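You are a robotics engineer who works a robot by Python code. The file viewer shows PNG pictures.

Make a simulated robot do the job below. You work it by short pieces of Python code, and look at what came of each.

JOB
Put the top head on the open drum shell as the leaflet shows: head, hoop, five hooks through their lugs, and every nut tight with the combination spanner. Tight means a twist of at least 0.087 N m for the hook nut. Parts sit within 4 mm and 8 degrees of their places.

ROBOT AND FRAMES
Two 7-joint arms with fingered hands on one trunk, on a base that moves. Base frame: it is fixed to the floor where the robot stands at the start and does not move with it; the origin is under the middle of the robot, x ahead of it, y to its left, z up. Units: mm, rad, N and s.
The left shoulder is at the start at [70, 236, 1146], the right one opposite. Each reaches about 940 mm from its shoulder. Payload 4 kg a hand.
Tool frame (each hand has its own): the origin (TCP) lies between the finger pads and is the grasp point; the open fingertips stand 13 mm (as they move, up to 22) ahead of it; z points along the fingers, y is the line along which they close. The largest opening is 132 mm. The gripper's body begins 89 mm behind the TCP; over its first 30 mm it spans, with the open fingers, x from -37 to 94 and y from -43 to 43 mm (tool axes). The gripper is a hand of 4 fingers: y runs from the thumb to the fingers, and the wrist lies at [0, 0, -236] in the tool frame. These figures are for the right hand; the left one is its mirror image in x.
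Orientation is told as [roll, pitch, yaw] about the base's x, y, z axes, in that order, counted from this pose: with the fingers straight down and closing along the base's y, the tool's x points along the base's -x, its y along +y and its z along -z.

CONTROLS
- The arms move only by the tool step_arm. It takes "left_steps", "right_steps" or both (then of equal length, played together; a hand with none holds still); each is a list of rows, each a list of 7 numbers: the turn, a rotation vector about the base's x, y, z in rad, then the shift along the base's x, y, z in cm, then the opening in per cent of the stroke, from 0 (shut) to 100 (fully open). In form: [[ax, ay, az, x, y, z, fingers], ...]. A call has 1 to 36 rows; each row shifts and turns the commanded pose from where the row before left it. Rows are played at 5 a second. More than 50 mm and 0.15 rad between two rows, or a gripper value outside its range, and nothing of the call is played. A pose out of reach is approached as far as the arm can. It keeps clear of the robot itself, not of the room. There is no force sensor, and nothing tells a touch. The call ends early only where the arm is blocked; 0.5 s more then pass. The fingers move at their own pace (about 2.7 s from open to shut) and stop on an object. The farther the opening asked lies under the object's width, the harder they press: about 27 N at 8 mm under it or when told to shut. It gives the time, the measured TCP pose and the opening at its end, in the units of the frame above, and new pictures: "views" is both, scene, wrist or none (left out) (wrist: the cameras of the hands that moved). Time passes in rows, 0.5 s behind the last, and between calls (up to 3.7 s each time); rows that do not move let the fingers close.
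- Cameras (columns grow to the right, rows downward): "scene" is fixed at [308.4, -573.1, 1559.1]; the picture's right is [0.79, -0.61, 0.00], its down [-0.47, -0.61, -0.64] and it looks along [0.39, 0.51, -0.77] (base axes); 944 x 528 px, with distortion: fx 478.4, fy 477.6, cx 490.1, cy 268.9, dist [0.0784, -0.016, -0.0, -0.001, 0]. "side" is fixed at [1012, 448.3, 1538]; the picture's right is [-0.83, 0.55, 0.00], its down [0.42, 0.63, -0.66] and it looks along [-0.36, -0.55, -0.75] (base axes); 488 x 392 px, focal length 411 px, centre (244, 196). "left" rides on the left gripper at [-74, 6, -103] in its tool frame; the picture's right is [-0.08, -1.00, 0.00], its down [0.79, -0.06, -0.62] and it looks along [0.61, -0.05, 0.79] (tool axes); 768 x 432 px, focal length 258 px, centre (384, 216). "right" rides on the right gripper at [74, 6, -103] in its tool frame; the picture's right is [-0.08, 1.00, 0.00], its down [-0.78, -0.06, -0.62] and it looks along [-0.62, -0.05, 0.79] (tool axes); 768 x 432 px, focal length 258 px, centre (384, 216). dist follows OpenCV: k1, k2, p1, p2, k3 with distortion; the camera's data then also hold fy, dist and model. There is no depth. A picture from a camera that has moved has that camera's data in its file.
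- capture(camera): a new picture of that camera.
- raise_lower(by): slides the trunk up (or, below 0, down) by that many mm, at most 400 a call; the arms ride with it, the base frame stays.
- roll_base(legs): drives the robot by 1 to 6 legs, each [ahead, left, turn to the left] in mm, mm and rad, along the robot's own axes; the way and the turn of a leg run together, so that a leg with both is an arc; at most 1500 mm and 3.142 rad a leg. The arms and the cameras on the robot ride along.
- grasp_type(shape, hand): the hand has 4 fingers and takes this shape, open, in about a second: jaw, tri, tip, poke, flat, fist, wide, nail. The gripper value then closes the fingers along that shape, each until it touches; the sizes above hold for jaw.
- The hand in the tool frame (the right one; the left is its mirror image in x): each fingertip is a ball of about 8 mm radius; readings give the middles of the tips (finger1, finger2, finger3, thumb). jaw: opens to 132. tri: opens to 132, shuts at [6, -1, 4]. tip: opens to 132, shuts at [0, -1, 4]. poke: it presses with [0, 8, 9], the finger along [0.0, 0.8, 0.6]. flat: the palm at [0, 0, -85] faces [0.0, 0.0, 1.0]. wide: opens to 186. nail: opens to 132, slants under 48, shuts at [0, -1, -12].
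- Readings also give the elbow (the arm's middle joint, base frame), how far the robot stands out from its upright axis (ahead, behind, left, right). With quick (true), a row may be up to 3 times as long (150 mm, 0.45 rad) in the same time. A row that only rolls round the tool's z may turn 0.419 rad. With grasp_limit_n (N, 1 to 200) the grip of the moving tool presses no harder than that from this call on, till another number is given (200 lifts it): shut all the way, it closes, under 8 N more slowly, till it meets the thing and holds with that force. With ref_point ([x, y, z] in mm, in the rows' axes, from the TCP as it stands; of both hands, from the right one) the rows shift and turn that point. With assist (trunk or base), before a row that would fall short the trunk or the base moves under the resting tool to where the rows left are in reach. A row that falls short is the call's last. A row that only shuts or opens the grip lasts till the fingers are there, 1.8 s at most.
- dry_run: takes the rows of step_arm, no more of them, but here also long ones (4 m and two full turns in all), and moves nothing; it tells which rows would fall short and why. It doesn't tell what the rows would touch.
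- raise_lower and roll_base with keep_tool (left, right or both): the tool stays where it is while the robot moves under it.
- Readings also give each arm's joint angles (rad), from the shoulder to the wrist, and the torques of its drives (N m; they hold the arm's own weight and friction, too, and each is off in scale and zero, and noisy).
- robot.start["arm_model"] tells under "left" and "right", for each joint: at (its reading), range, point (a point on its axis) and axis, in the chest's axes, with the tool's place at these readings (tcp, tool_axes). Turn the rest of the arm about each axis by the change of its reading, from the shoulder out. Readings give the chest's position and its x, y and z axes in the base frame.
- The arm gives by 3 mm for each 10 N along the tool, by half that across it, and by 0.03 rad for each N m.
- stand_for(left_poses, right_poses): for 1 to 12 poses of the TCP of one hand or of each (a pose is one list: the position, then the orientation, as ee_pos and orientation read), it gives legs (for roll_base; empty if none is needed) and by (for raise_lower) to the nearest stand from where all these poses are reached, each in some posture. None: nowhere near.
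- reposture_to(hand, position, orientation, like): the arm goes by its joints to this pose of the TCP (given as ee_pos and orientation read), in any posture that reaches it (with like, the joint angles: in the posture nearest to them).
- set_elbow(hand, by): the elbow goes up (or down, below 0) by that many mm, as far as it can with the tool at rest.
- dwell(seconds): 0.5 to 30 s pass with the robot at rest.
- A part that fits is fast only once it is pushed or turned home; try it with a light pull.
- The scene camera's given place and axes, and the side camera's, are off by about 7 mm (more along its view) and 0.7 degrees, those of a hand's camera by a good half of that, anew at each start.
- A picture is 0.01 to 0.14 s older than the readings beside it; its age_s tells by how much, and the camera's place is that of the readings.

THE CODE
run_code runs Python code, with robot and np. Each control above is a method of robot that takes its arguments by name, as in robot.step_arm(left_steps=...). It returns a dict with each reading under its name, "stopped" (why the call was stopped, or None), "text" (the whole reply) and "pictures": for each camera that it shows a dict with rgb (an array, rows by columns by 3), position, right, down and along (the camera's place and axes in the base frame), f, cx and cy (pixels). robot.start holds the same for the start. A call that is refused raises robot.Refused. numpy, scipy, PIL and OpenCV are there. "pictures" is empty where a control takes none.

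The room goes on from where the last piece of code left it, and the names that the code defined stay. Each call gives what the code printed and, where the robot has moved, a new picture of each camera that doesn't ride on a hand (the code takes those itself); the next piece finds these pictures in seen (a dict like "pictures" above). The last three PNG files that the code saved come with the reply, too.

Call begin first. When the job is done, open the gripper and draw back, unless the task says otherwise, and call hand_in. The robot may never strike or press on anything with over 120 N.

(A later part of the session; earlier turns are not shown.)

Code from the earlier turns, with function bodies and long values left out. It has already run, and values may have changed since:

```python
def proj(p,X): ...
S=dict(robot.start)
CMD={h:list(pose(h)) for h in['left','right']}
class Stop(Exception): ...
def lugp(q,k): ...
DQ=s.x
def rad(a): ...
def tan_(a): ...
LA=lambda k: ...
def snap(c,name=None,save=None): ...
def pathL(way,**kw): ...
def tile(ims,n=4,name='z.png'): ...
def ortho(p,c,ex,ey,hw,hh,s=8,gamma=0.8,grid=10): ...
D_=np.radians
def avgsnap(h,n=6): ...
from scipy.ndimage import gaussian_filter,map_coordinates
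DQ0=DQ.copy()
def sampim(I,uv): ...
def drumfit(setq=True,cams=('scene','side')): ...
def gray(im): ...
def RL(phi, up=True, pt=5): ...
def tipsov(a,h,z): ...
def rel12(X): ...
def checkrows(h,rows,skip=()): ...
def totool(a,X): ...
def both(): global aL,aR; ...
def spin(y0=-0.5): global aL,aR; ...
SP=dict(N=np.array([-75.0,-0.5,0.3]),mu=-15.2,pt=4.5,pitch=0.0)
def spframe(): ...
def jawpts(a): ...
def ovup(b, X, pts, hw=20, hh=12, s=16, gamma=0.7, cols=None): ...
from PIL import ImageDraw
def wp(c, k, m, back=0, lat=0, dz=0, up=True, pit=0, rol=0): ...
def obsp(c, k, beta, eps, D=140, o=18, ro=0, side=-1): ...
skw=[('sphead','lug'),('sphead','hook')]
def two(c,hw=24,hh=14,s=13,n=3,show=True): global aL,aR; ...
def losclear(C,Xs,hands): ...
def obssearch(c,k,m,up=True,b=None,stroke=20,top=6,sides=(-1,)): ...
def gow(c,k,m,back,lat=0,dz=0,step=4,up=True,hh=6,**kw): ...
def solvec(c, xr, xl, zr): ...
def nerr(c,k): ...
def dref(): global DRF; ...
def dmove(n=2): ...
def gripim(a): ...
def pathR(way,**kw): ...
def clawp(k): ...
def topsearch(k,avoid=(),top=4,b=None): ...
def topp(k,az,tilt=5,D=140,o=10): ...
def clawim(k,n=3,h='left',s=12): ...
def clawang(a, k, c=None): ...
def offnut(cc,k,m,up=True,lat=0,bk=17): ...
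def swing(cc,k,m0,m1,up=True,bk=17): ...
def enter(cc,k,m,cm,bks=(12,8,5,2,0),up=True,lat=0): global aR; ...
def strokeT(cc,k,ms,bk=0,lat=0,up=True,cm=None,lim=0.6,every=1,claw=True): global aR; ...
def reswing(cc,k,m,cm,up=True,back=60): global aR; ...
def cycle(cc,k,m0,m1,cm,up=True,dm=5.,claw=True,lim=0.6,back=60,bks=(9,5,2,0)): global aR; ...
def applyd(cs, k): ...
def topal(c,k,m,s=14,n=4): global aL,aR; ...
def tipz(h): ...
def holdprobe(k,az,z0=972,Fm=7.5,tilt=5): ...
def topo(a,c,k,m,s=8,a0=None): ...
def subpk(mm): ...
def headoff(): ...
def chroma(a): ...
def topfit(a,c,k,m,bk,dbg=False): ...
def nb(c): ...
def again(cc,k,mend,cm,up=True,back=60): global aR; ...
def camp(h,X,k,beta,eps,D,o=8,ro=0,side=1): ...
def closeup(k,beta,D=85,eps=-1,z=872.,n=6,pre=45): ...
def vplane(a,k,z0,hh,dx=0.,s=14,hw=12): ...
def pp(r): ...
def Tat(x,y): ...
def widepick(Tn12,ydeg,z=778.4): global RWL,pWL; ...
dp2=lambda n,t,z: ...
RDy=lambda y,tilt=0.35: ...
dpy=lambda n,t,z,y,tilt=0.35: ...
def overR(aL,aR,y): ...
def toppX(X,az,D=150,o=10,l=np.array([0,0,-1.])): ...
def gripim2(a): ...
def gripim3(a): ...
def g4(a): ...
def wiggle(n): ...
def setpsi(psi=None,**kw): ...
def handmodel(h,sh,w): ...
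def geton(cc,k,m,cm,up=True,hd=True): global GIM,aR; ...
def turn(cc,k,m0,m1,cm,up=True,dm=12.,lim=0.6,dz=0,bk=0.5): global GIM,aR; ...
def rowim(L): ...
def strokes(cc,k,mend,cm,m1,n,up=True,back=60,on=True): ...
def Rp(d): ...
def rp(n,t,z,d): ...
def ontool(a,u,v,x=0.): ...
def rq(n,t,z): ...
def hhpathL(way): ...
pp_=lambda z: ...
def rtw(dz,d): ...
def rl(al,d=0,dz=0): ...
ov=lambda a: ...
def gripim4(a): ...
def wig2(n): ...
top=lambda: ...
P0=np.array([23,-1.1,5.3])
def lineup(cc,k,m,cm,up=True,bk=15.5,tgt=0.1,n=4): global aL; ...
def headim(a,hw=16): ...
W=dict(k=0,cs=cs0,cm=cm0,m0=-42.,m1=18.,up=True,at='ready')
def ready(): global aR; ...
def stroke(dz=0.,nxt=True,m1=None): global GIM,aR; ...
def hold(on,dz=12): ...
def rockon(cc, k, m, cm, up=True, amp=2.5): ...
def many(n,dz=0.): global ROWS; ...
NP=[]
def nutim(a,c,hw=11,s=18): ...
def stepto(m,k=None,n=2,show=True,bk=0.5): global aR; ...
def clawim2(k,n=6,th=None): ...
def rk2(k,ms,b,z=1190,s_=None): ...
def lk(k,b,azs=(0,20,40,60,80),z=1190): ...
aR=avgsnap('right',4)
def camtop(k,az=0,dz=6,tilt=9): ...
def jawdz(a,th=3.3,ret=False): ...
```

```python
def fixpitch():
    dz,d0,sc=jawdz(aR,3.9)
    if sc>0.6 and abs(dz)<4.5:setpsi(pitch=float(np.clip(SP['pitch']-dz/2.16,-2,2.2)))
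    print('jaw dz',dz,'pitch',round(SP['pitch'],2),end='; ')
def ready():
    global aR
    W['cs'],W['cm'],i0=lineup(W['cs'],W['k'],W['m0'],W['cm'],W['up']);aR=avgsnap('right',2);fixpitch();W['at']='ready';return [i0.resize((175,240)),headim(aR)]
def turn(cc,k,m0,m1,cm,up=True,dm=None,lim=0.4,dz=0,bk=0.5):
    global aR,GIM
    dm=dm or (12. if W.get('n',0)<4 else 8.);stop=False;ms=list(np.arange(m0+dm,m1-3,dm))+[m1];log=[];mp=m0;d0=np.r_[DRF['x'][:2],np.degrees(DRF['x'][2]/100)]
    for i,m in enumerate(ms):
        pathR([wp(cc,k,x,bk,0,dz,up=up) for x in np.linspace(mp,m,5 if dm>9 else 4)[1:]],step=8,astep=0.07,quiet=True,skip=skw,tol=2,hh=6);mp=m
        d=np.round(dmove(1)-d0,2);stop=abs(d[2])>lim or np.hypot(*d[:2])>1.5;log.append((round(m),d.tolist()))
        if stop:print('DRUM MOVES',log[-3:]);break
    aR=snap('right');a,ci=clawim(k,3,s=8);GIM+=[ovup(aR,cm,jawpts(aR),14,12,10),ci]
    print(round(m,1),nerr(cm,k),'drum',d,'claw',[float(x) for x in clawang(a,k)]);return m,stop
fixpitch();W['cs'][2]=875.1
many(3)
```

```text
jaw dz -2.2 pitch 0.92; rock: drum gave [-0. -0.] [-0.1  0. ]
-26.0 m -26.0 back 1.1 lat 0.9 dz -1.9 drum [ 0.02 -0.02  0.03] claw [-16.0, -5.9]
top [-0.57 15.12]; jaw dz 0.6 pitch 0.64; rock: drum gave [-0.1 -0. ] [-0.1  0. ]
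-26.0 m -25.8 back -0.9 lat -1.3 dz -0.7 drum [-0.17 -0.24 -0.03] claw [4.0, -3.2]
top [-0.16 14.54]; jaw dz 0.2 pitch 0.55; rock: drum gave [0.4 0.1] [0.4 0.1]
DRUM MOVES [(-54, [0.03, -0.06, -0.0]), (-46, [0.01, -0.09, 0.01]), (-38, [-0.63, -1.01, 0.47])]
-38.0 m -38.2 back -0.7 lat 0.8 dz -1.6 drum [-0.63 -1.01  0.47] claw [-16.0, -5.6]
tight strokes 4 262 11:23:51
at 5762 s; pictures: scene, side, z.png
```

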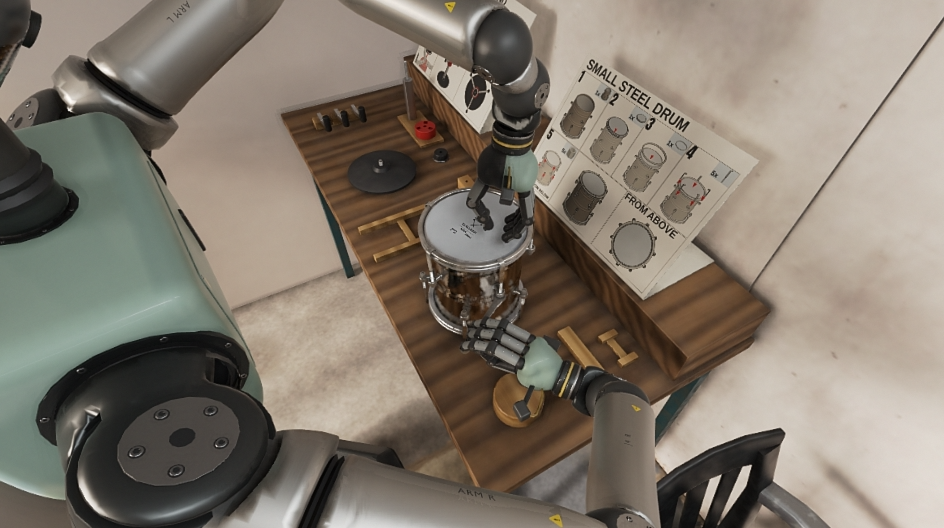

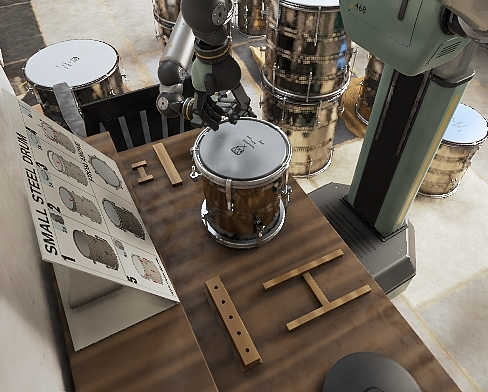

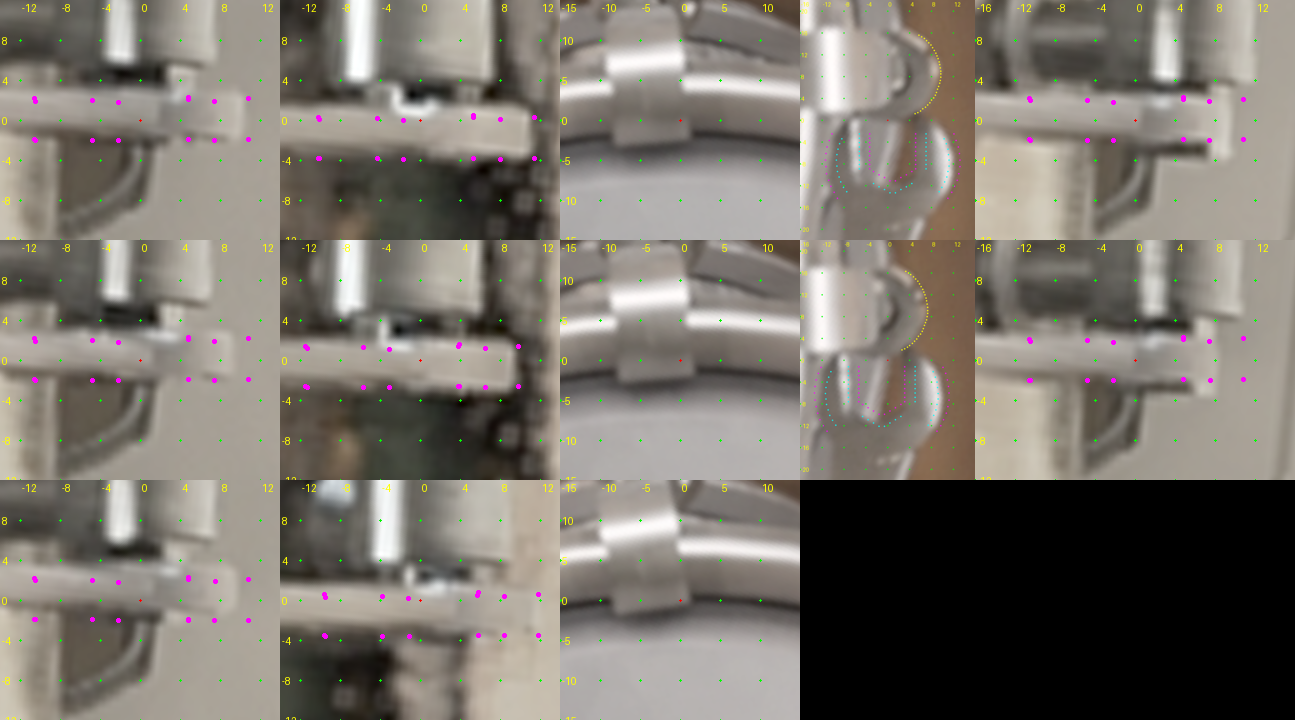

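```python
def clawang(a,k,c=None,full=False):
    X=np.r_[DQ[:2],964]+98.4*rad(LA(k));ex,ey=-tan_(LA(k)),rad(LA(k));g=gaussian_filter(np.sqrt(a['rgb'].astype(float).mean(2)+10),0.45)
    def patch(th,x0,xs,ys):
        u=np.array([np.cos(D_(th)),np.sin(D_(th))]);v=np.array([-u[1],u[0]]);P=xs[:,None,None]*u+ys[None,:,None]*v+[x0,3];Q=X+P[...,:1]*ex+P[...,1:]*ey
        return sampim(g,proj(a,Q.reshape(-1,3))).reshape(len(xs),-1)
    xs=np.arange(-13,13.01,0.1);I=patch(3,0,xs,np.linspace(-5,7,30));Gd=np.abs(np.gradient(I,axis=0)).mean(1);Gd=np.sqrt(Gd);x0=xs[(Gd[:-93]+Gd[93:]).argmax()]+4.65
    ths=np.arange(-12,14.1,0.25);s1=[];s2=[]
    for th in ths:
        I=patch(th,x0,np.linspace(-3.7,3.7,15),np.arange(-9,8,0.1));s1.append((np.gradient(I.mean(0))**2).sum())
        I=patch(th,x0,np.r_[np.arange(-6.2,-3.1,0.1),np.arange(3.1,6.2,0.1)],np.linspace(-6,7,40));G=np.sqrt(np.abs(np.gradient(I,axis=0))+1e-4).mean(1);G[29:33]=0;s2.append(G[:31].max()+G[31:].max())
    s1,s2=np.array(s1),gaussian_filter(np.array(s2),3);r=(float(ths[s1.argmax()]),round(float(x0),1),float(ths[s2.argmax()]))
    return r
def clawim2(k,n=6,s=14):
    a,im=clawim(k,n,s=s);t,x,t2=clawang(a,k);d=ImageDraw.Draw(im);Pt=lambda x_,y_:((15+x_)*s,(15-y_)*s)
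    for tt,col in((0,(0,255,255)),(8,(255,0,0))):
        sn=np.sin(D_(tt))
        for x0 in(x-6.3,x+6.3):d.line([Pt(x0+6*sn,-3),Pt(x0-6*sn,9)],fill=col)
        d.line([Pt(x-6,11.5-6*sn),Pt(x+6,11.5+6*sn)],fill=col)
    return (t,t2),x,im
W['cs'],W['cm']=applyd([W['cs'],W['cm']],1);ims=[]
t,x,im=clawim2(1);print(t,x);ims.append(im)
offnut(W['cs'],1,-39.5,bk=15.5);print(dmove(1))
t,x,im=clawim2(1);print(t,x);ims.append(im)
robot.dwell(seconds=3)
t,x,im=clawim2(1);print(t,x);ims.append(im)
tile(ims,3,'a.png')
```

```text
(8.25, 8.75) -3.7
[ 0.07  0.09 -0.05]
(5.0, 14.0) 5.6
(5.25, 14.0) 6.2
at 5767 s; pictures: scene, side, a.png
```

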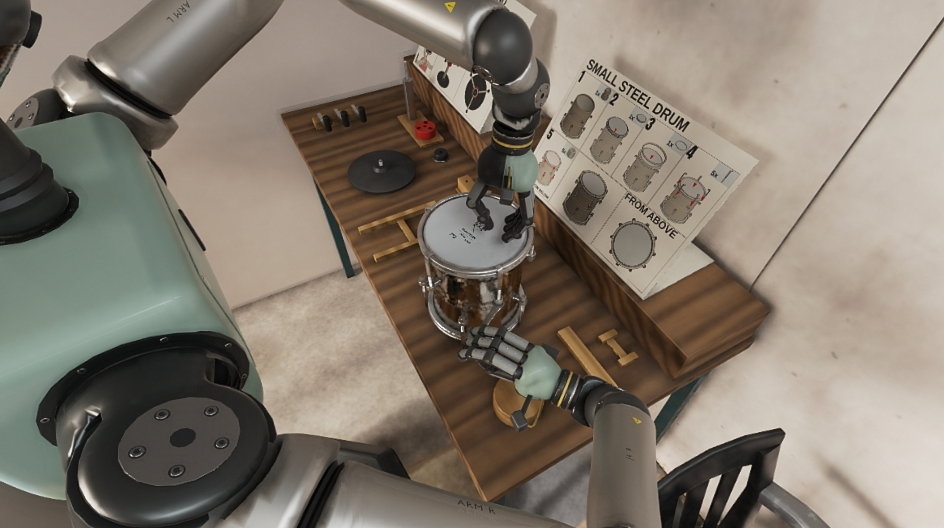

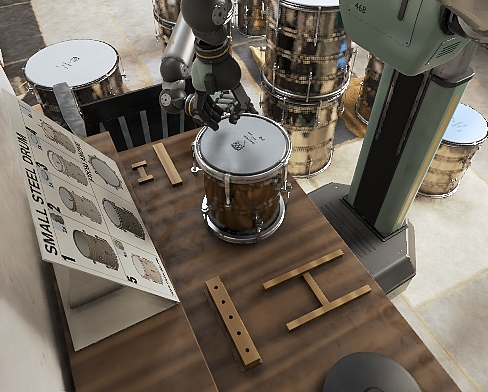

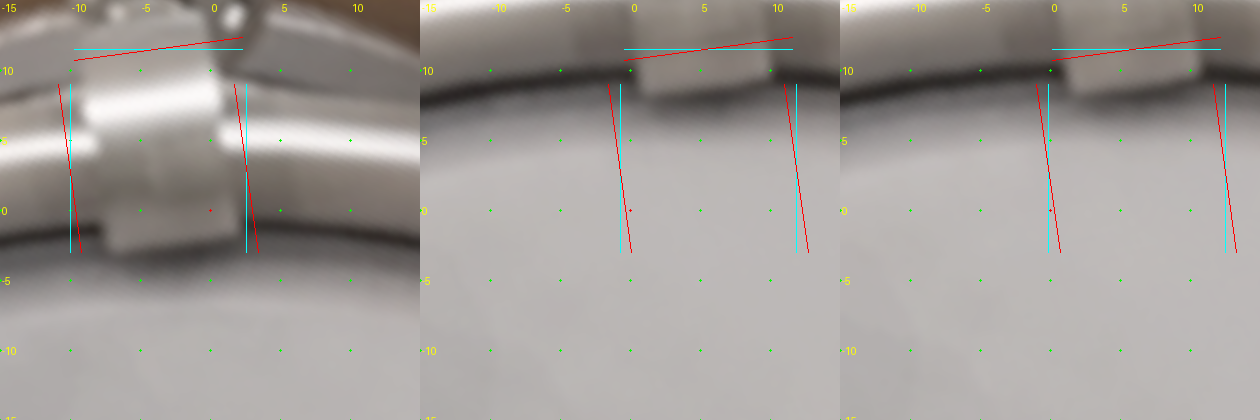

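```python
A=LA(1)-D_(39.5);old=DQ.copy()
DRF['x']=np.r_[13*rad(A)[:2],0.];print(dmove(3),dmove(3));W['cs'],W['cm']=applyd([W['cs'],W['cm']],1);print(DQ-old)
aR=avgsnap('right',3);print(nerr(W['cm'],1),jawdz(aR,3.9));t,x,im=clawim2(1);print(t,x);aL=avgsnap('left',3)
tile([im,headim(aR),ortho(aL,W['cm']+9*rad(A),tan_(A),-rad(A),24,24,s=9,grid=4,gamma=0.7)],3,'a.png');gripim4(aR).save('b.png')
q=DQ.copy();drumfit(setq=False);print(DQ[:2]-DQ0[:2],np.degrees(DQ[4]-DQ0[4]))
```

```text
[ -7.9  -10.83  -1.83] [ -7.9  -10.83  -1.83]
[ -7.903 -10.834   0.      0.     -0.032   0.      0.   ]
m -37.5 back -0.8 lat -0.8 dz -1.4 (1.0, 0.6, 1.054)
(11.5, 11.0) -3.8
drum shift [  5.1 -24.3] deg 14.82 cost 4.806 [array([  6.2, -23.6,  27.2]), array([  4. , -24.3,  24.3])]
[  5.687 -23.44 ] 13.757140596543383
at 5767 s; pictures: a.png, b.png
```

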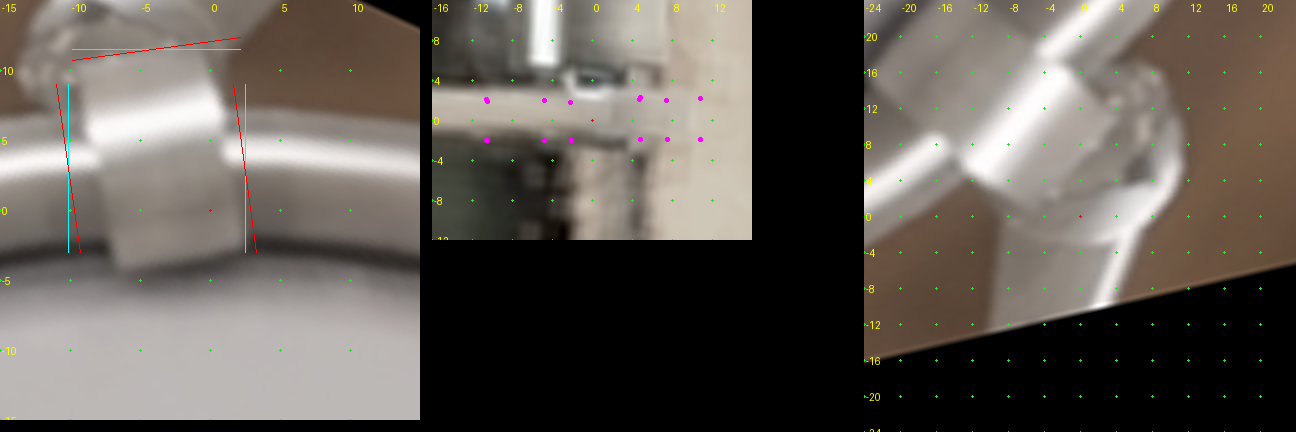

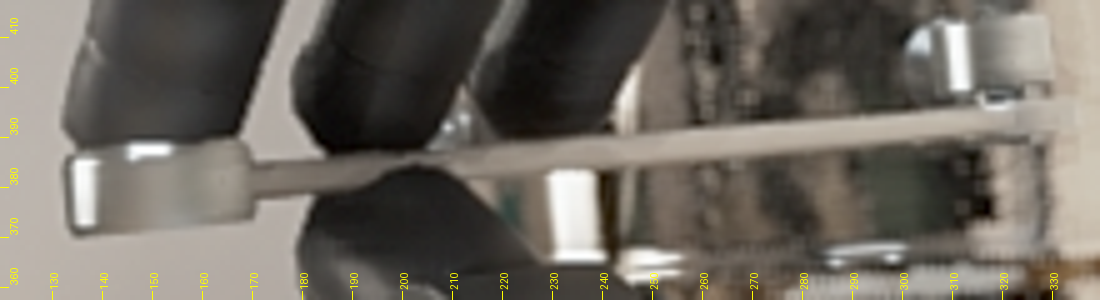

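```python
print(S['right_fingertips'],S['right_grip_width'])
def cmdN(k):
    p,R=CMD['right'];md=R@spframe()[:,0];return p+R@SP['N'],(np.degrees(np.arctan2(-md[1],-md[0])-LA(k))+180)%360-180
Nc,mc=cmdN(1);print(Nc-W['cs'],mc);W['cs']=Nc;W['m']=mc;ims=[]
for dm in(1.5,1.5,1.5,1.5):
    W['m']-=dm;gow(W['cs'],1,W['m'],0);t,x,im=clawim2(1,4,8);aR=avgsnap('right',2);print(round(W['m'],1),t,x,dmove(1),S['right_fingertips'][1::2],nerr(W['cm'],1));ims.append(rowim([im,headim(aR),gripim4(aR).resize((880,240))]))
tile(ims,1,'a.png')
```

```text
[[22.9, 6.6, 4.5], [0.0, 6.4, 4.7], [-23.7, 7.3, 6.5], [0.0, -8.2, 2.7]] 0.1
[-1.106  0.735  0.   ] -37.66636127811552
-39.2 (11.25, 10.75) -2.9 [-0.13 -0.16 -0.1 ] [[0.0, 6.4, 4.7], [0.0, -8.2, 2.7]] m -39.1 back 0.3 lat -0.5 dz -0.8
-40.7 (10.75, 10.5) -2.8 [-0.09 -0.13 -0.08] [[0.0, 6.4, 4.7], [0.0, -8.2, 2.7]] m -40.7 back 1.2 lat -1.2 dz -0.2
-42.2 (10.5, 10.25) -2.8 [-0.09 -0.13 -0.08] [[0.0, 6.4, 4.7], [0.0, -8.2, 2.7]] m -42.1 back 0.4 lat -2.4 dz -0.8
-43.7 (10.25, 10.25) -2.7 [-0.09 -0.14 -0.07] [[0.0, 6.4, 4.7], [0.0, -8.2, 2.7]] m -43.8 back 0.6 lat -2.1 dz -0.4
at 5770 s; pictures: scene, side, a.png
```

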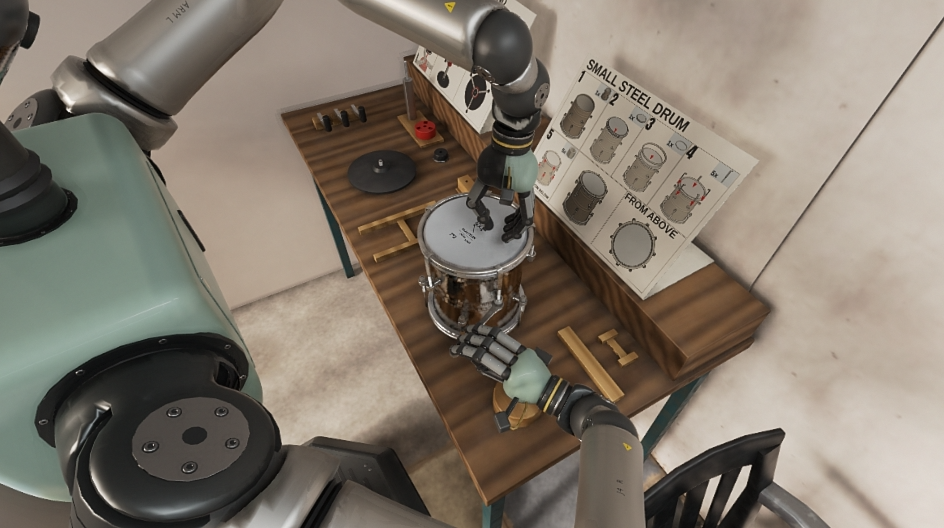

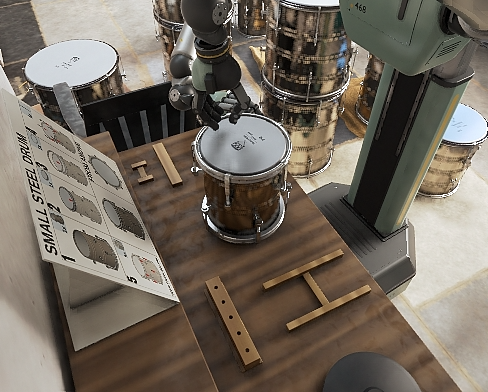

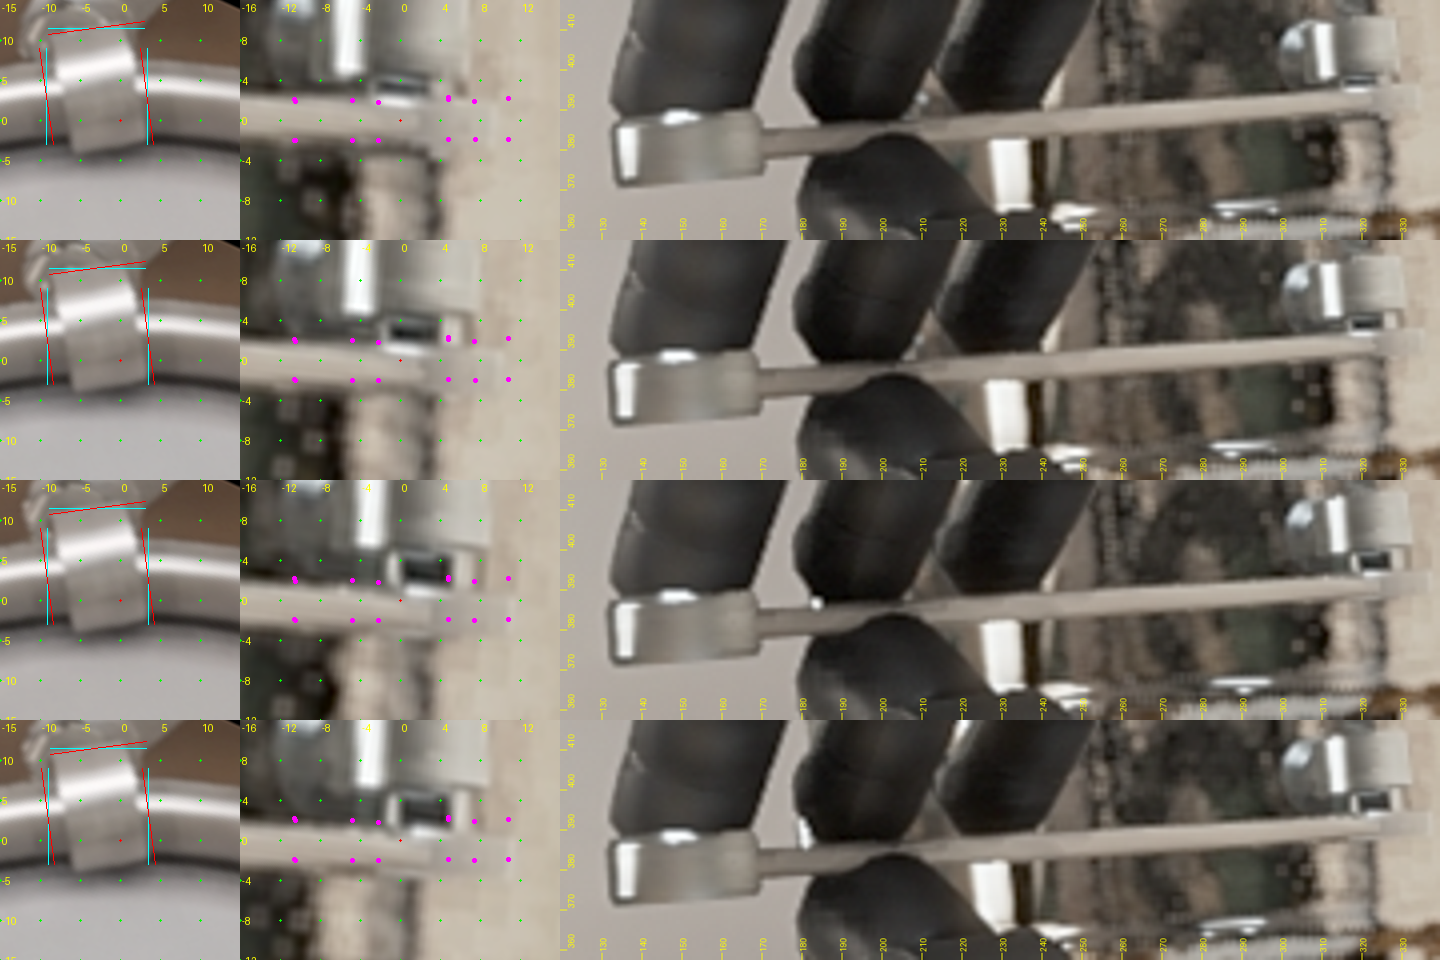

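```python
def stepto(m,n=3,show=True,bk=0.3):
    global aR
    k=W['k']
    pathR([wp(W['cs'],k,x,bk) for x in np.linspace(W['m'],m,max(2,int(abs(m-W['m'])/3)+1))[1:]],step=10,astep=0.09,quiet=True,skip=skw,tol=2,hh=6);W['m']=m
    aR=snap('right');t,x,ci=clawim2(k,n,8);d=dmove(1);print(round(m,1),t,x,d,nerr(W['cm'],k),S['right_fingertips'][3][1])
    if show:ims.append(rowim([ci,headim(aR,14)]))
    if S['right_fingertips'][3][1]>-7.2:print('THUMB SINKS');raise Stop()
    return np.mean(t) if abs(t[0]-t[1])<3 else t[0],d
ims=[];d0=dmove(1)
try:
    for m in (-50,-57,-64,-71,-78,-85):
        c_,d=stepto(m)
        if c_<=2.5 or np.hypot(*(d-d0)[:2])>2.5:break
finally:
    tile(ims,3,'a.png');gripim4(aR).save('b.png')
```

```text
-50 (10.0, 10.25) -2.1 [-0.31 -0.06 -0.27] m -49.8 back 0.7 lat -2.1 dz -2.4 -8.2
-57 (9.75, 9.75) -1.8 [-0.3   0.06 -0.31] m -56.9 back 1.3 lat -1.9 dz -2.1 -8.2
-64 (8.75, 9.25) -1.7 [-0.35  0.08 -0.32] m -64.0 back 1.6 lat -1.8 dz -1.7 -8.2
-71 (8.5, 8.75) -1.6 [-0.34  0.08 -0.32] m -71.0 back 1.9 lat -1.0 dz -0.4 -8.2
-78 (8.0, 8.25) -1.8 [-0.24  0.08 -0.28] m -78.0 back 2.1 lat -0.9 dz -1.7 -8.2
-85 (8.25, 8.5) -1.8 [-0.23  0.1  -0.27] m -84.9 back 2.7 lat -1.2 dz -1.2 -8.2
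at 5774 s; pictures: scene, side, a.png, b.png
```

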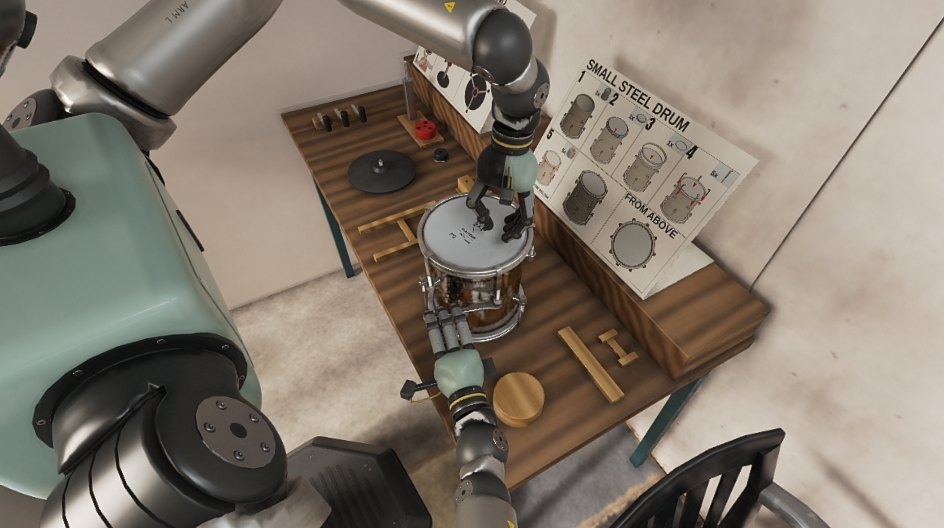

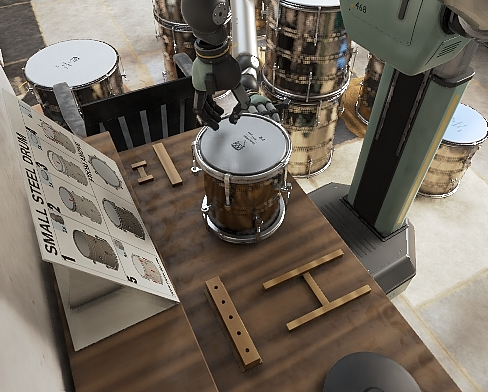

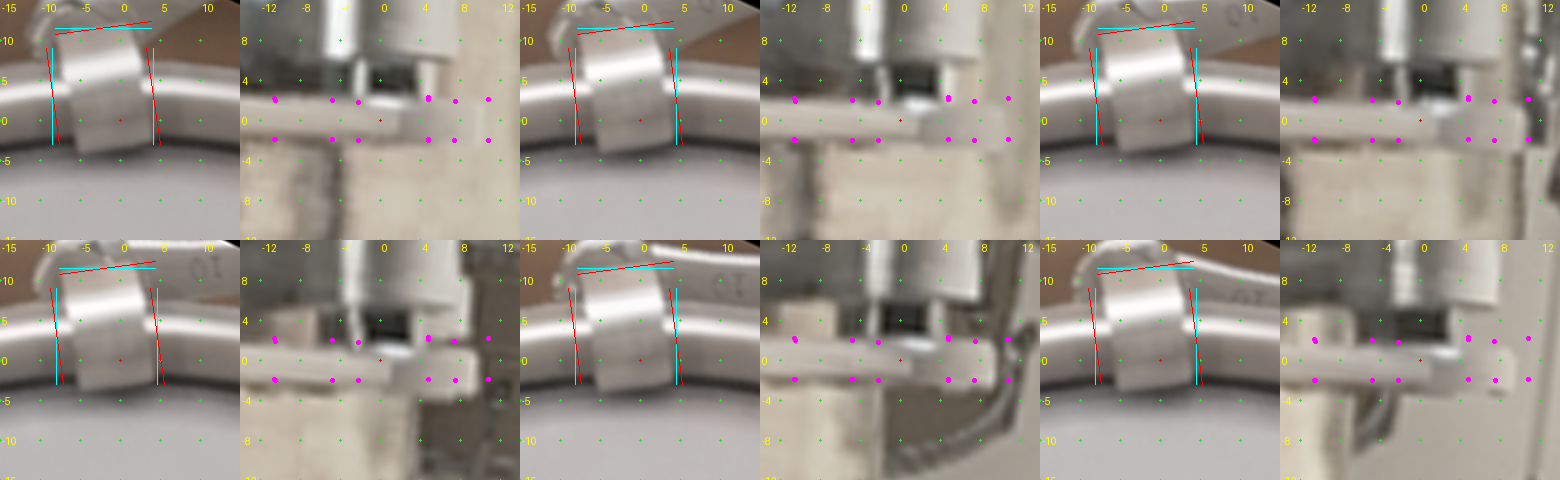

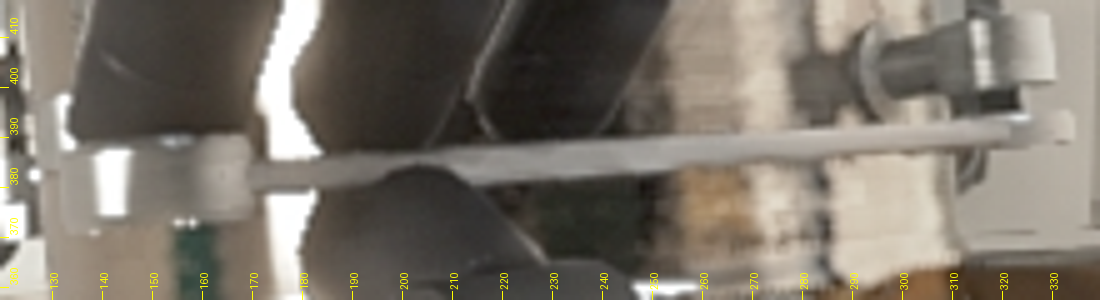

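```python
ims=[]
def slowto(m,dm=0.6):
    ms=np.linspace(W['m'],m,int(abs(m-W['m'])/dm)+1)[1:]
    pathR([wp(W['cs'],W['k'],x,0.3) for x in ms],step=10,astep=0.09,quiet=True,skip=skw,tol=2,hh=6);W['m']=m
try:
    stepto(-60)
    slowto(-74);stepto(-74.5);slowto(-89);stepto(-89.5)
finally:
    tile(ims,3,'a.png')
```

```text
-60 (8.0, 8.25) -1.4 [-0.17  0.04 -0.26] m -59.9 back 1.0 lat -1.3 dz -1.0 -8.2
-74.5 (6.25, 6.75) -1.4 [-0.22  0.04 -0.27] m -74.4 back 2.3 lat -2.1 dz -0.3 -8.2
-89.5 (4.75, 5.25) -1.2 [-0.19  0.04 -0.26] m -89.2 back 3.1 lat -1.6 dz -1.7 -8.2
at 5787 s; pictures: scene, side, a.png
```

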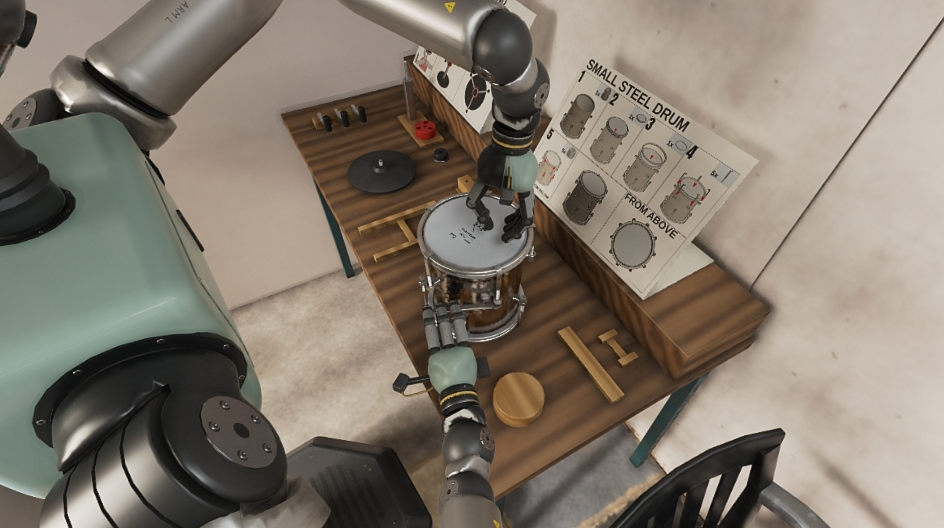

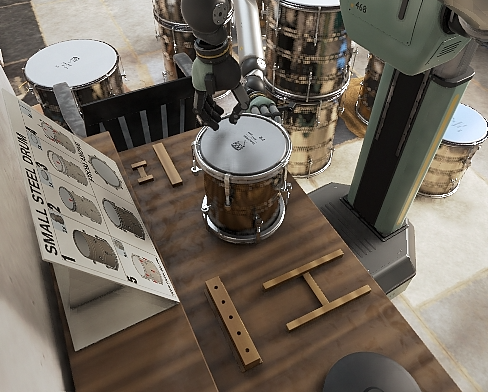

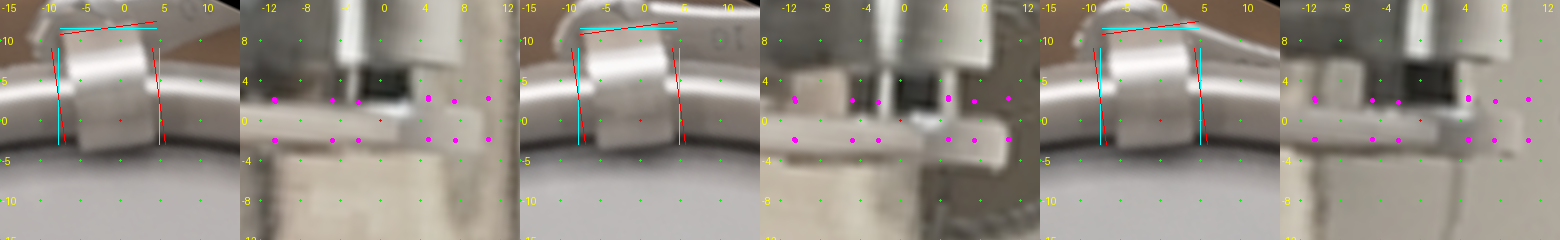

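```python
ims=[]
W['cs']=W['cs']+[0,0,1.0]-0.8*rad(LA(1)-D_(89))
def toonset(ms,cl=6.8):
    d0=dmove(2)
    for m in ms:
        c_,d=stepto(m,n=2);e=d-d0
        if abs(e[2])>0.15 or np.hypot(*e[:2])>0.45:print('ONSET',e);return True
        if c_>cl:print('CLAW');return False
    return False
try:
    stepto(-60);slowto(-89);c_,d=stepto(-89.5)
    if c_>3:stepto(-60);slowto(-89);c_,d=stepto(-89.5)
    stepto(-58);toonset(np.arange(-54,-29,2.))
finally:
    tile(ims[-9:],3,'a.png')
```

```text
-60 (5.25, 5.25) -1.3 [-0.15  0.03 -0.21] m -59.7 back 0.6 lat -2.9 dz 0.7 -8.2
-89.5 (2.75, 2.5) -1.5 [-0.16  0.02 -0.26] m -88.9 back 1.7 lat -2.6 dz 0.6 -8.2
-58 (3.5, 3.25) -1.6 [-0.15  0.   -0.22] m -57.7 back 0.2 lat -2.2 dz -0.5 -8.2
-54.0 (3.5, 3.25) -1.5 [-0.1  -0.03 -0.24] m -53.5 back 0.3 lat -2.2 dz 0.7 -8.2
-52.0 (4.0, 3.75) -1.7 [-0.12  0.01 -0.2 ] m -51.5 back 0.2 lat -2.4 dz 0.5 -8.2
-50.0 (4.5, 4.25) -1.9 [-0.16 -0.01 -0.2 ] m -49.7 back -0.6 lat -1.8 dz 0.9 -8.2
-48.0 (4.75, 4.5) -2.5 [-0.02 -0.08 -0.07] m -47.9 back -0.8 lat -2.4 dz 0.1 -8.2
-46.0 (5.0, 4.75) -2.5 [-0.   -0.08 -0.07] m -45.8 back -1.7 lat -2.6 dz -0.2 -8.2
-44.0 (5.0, 4.75) -2.6 [-0.   -0.07 -0.07] m -43.8 back -0.8 lat -3.0 dz -0.0 -8.2
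-42.0 (5.75, 5.75) -2.5 [ 0.   -0.07 -0.07] m -41.8 back -0.4 lat -2.9 dz 0.7 -8.2
-40.0 (7.0, 6.75) -3.7 [-0.48 -1.    0.47] m -40.0 back -0.2 lat -1.8 dz -1.0 -8.2
ONSET [-0.33 -1.01  0.69]
at 5807 s; pictures: scene, side, a.png
```

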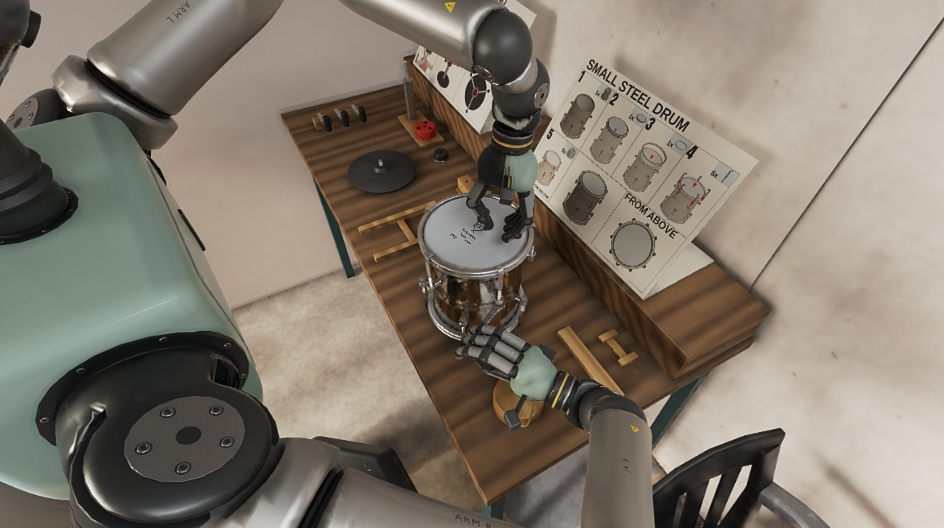

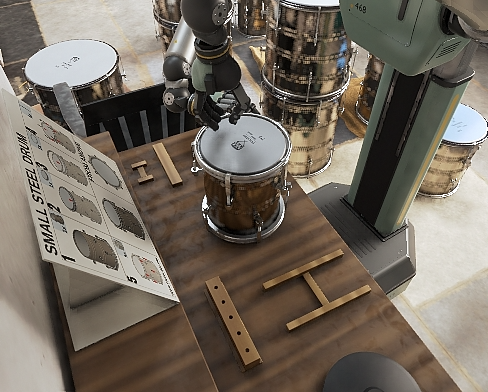

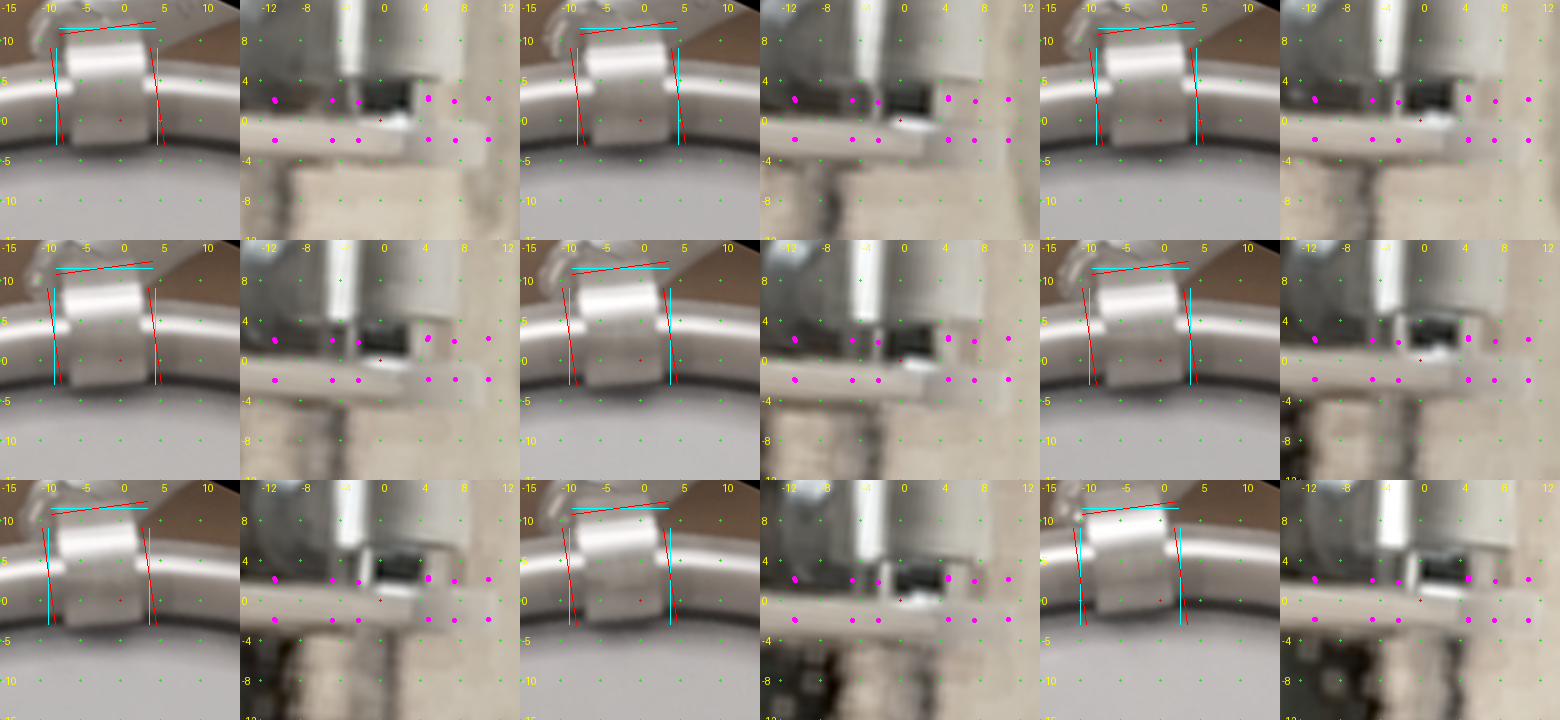

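```python
def release(dm=2.8):
    global aR
    k=W['k'];x=DRF['x'].copy();W['cs'],W['cm']=applyd([W['cs'],W['cm']],k);W['m']-=np.degrees(x[2]/100)+dm
    for tr in range(4):
        gow(W['cs'],k,W['m'],0.3);A=LA(k)+D_(W['m']);ok=True;bp=0.3
        for b in(2.3,4.5,7,10,15.5):
            pathR([wp(W['cs'],k,W['m']+a_,bp+(b-bp)*f) for a_,f in((-0.5,0.35),(0.3,0.7),(0,1))],step=4,astep=0.06,quiet=True,skip=skw,tol=2,hh=6);bp=b
            dmove(1);x=DRF['x'];v=np.r_[x[:2],0]+x[2]/100*106.2*tan_(LA(k));print(b,round(v@rad(A),1),end='; ')
            if v@rad(A)>1.2:ok=False;break
        if ok:break
        print('wedged');W['cs'],W['cm']=applyd([W['cs'],W['cm']],k);W['m']-=1.2
    t,x,im=clawim2(k,5);aR=avgsnap('right',2);print('released',ok,'m',round(W['m'],1),'claw',t,x,S['right_fingertips'][3]);W['at']='off' if ok else 'on';return [im,headim(aR)]
g=release();tile(g,2,'a.png');gripim4(aR).save('b.png');drumfit(setq=False);print(DQ[:2]-DQ0[:2],np.degrees(DQ[4]-DQ0[4]))
```

```text
2.3 0.9; 4.5 2.2; wedged
2.3 0.5; 4.5 0.5; 7 0.5; 10 0.4; 15.5 0.5; released True m -44.5 claw (6.5, 6.0) -2.0 [-0.1, -8.2, 3.0]
drum shift [  3.4 -26.4] deg 14.25 cost 4.823 [array([  5.7, -25.8,  25.2]), array([  2.3, -26.7,  23.6])]
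[  4.182 -25.526] 13.607881326218386
at 5815 s; pictures: scene, side, a.png, b.png
```

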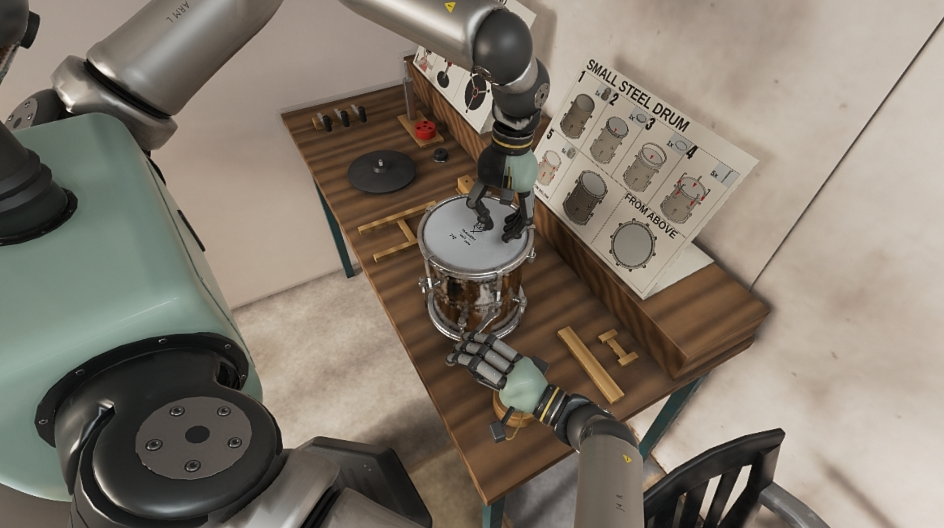

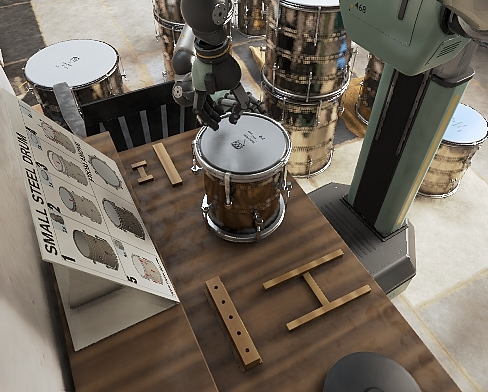

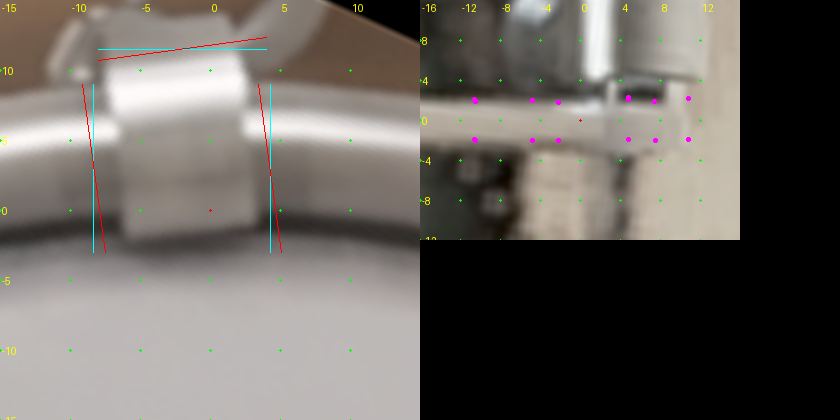

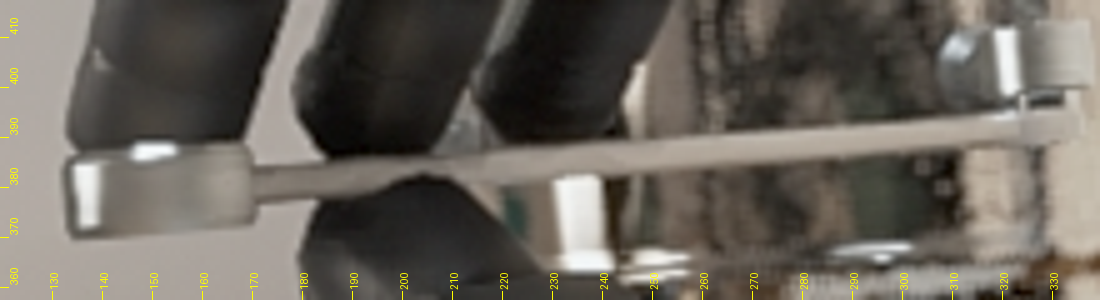

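```python
W['cs'],W['cm']=applyd([W['cs'],W['cm']],1);DQ[4]+=D_(0.7);dref();NUTM={1:W['m']-0.7,0:23-0.7}
def gonut(k,m,az,via=(),dzc=10):
    global aR,aL
    p_,R_=camtop(k,az,dz=dzc);pathL([(CMD['left'][0]+[0,0,25],CMD['left'][1],None),(p_+[0,0,25],R_,None),(p_,R_,None)],quiet=True)
    c=np.r_[lugp(DQ,k)[:2],875.3];pathR(list(via)+[wp(c,k,m,45),wp(c,k,m,20)],step=20,skip=skw,tol=5,quiet=True)
    aL=avgsnap('left',2);r=topfit(aL,c,k,m,20);A=LA(k)+D_(m);print(r[:4])
    if r[2]<0.04 or r[3]<0.04:r[4].save('x.png');raise Stop()
    e=r[0]-[0,20];cs=c-e[0]*tan_(A)-e[1]*rad(A);W.update(k=k,cs=cs,cm=np.r_[cs[:2],875.7],m0=float(m),m=float(m),n=0);dref();g=ready();t,x,im=clawim2(k,4,8);print('claw',t,x,'cs',np.round(W['cs']-c,1));rowim(g+[im,ovup(aR,W['cm'],jawpts(aR),20,12,10)]).save('a.png')
b=S['robot x, y, heading'];print(lk(0,b,(45,30,15,0)),rk2(0,[10,22,35,42],b))
c0=np.r_[lugp(DQ,0)[:2],875.3]
gonut(0,22,25,via=[wp(W['cs'],1,-48,45),wp(W['cs'],1,-58,100)])
```

```text
[(45, 0.39, 5, (17.5, 'thumbtip', 'hoop')), (30, 0.4, 5, (20.1, 'thumbtip', 'shell')), (15, 0.4, 5, (21.7, 'thumbtip', 'shell')), (0, 0.41, 5, (22.5, 'fintip', 'shell'))] [(10, 0.46, 4, 61), (22, 0.58, 4, 49), (35, 0.76, 4, 36), (42, 0.8, 6, 36)]
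hand-hand (148.9, 'fintip', 'sphead')
(array([-2.47, 17.31]), array([1.7, 0.8]), np.float64(0.08), np.float64(0.082))
top [ 0.17 16.52]; jaw dz -0.8 pitch 0.92; claw (2.25, 0.75) -2.4 cs [-0.8 -3.   0. ]
at 5820 s; pictures: scene, side, a.png
```

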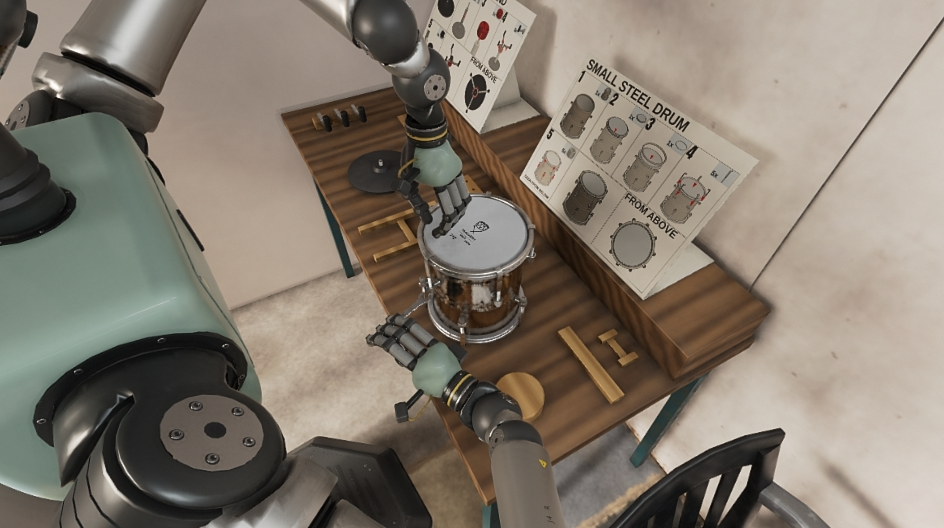

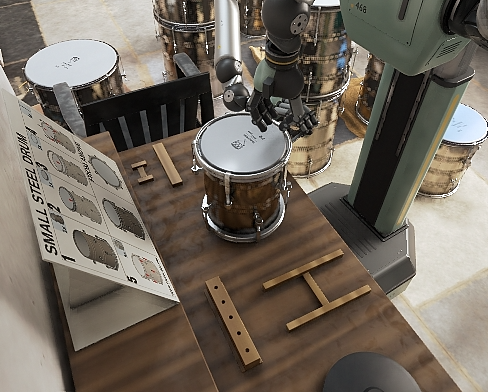

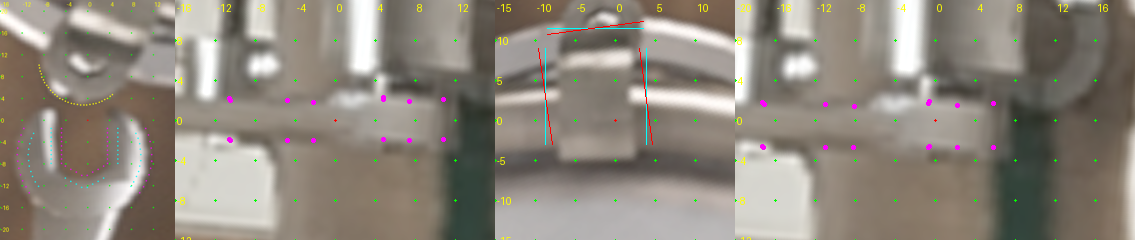

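```python
def toonset(ms,cl=7.5):
    d0=dmove(2);dp_=d0
    for m in ms:
        c_,d=stepto(m,n=2);e=d-dp_;E=d-d0;dp_=d
        if e[2]>0.3 or np.hypot(*e[:2])>0.9 or E[2]>0.6:print('ONSET',e);return True
        if c_>cl:print('CLAW');return False
    return False
ims=[];W['m0']=21.;W['cs'][2]-=0.5
try:
    ok=rockon(W['cs'],0,21.,W['cm']);W['m']=22.;print(ok)
    if ok:res=toonset(np.arange(23,42,2.));print(res)
finally:
    if ims:tile(ims[-9:],3,'a.png')
```

```text
rock: drum gave [-0.  0.] [0.8 0.9]
True
23.0 (4.75, 2.25) -3.5 [ 1.13 -0.09  0.44] m 23.3 back 2.0 lat -0.3 dz -0.5 -8.2
ONSET [ 1.13 -0.09  0.44]
True
at 5828 s; pictures: scene, side, a.png
```

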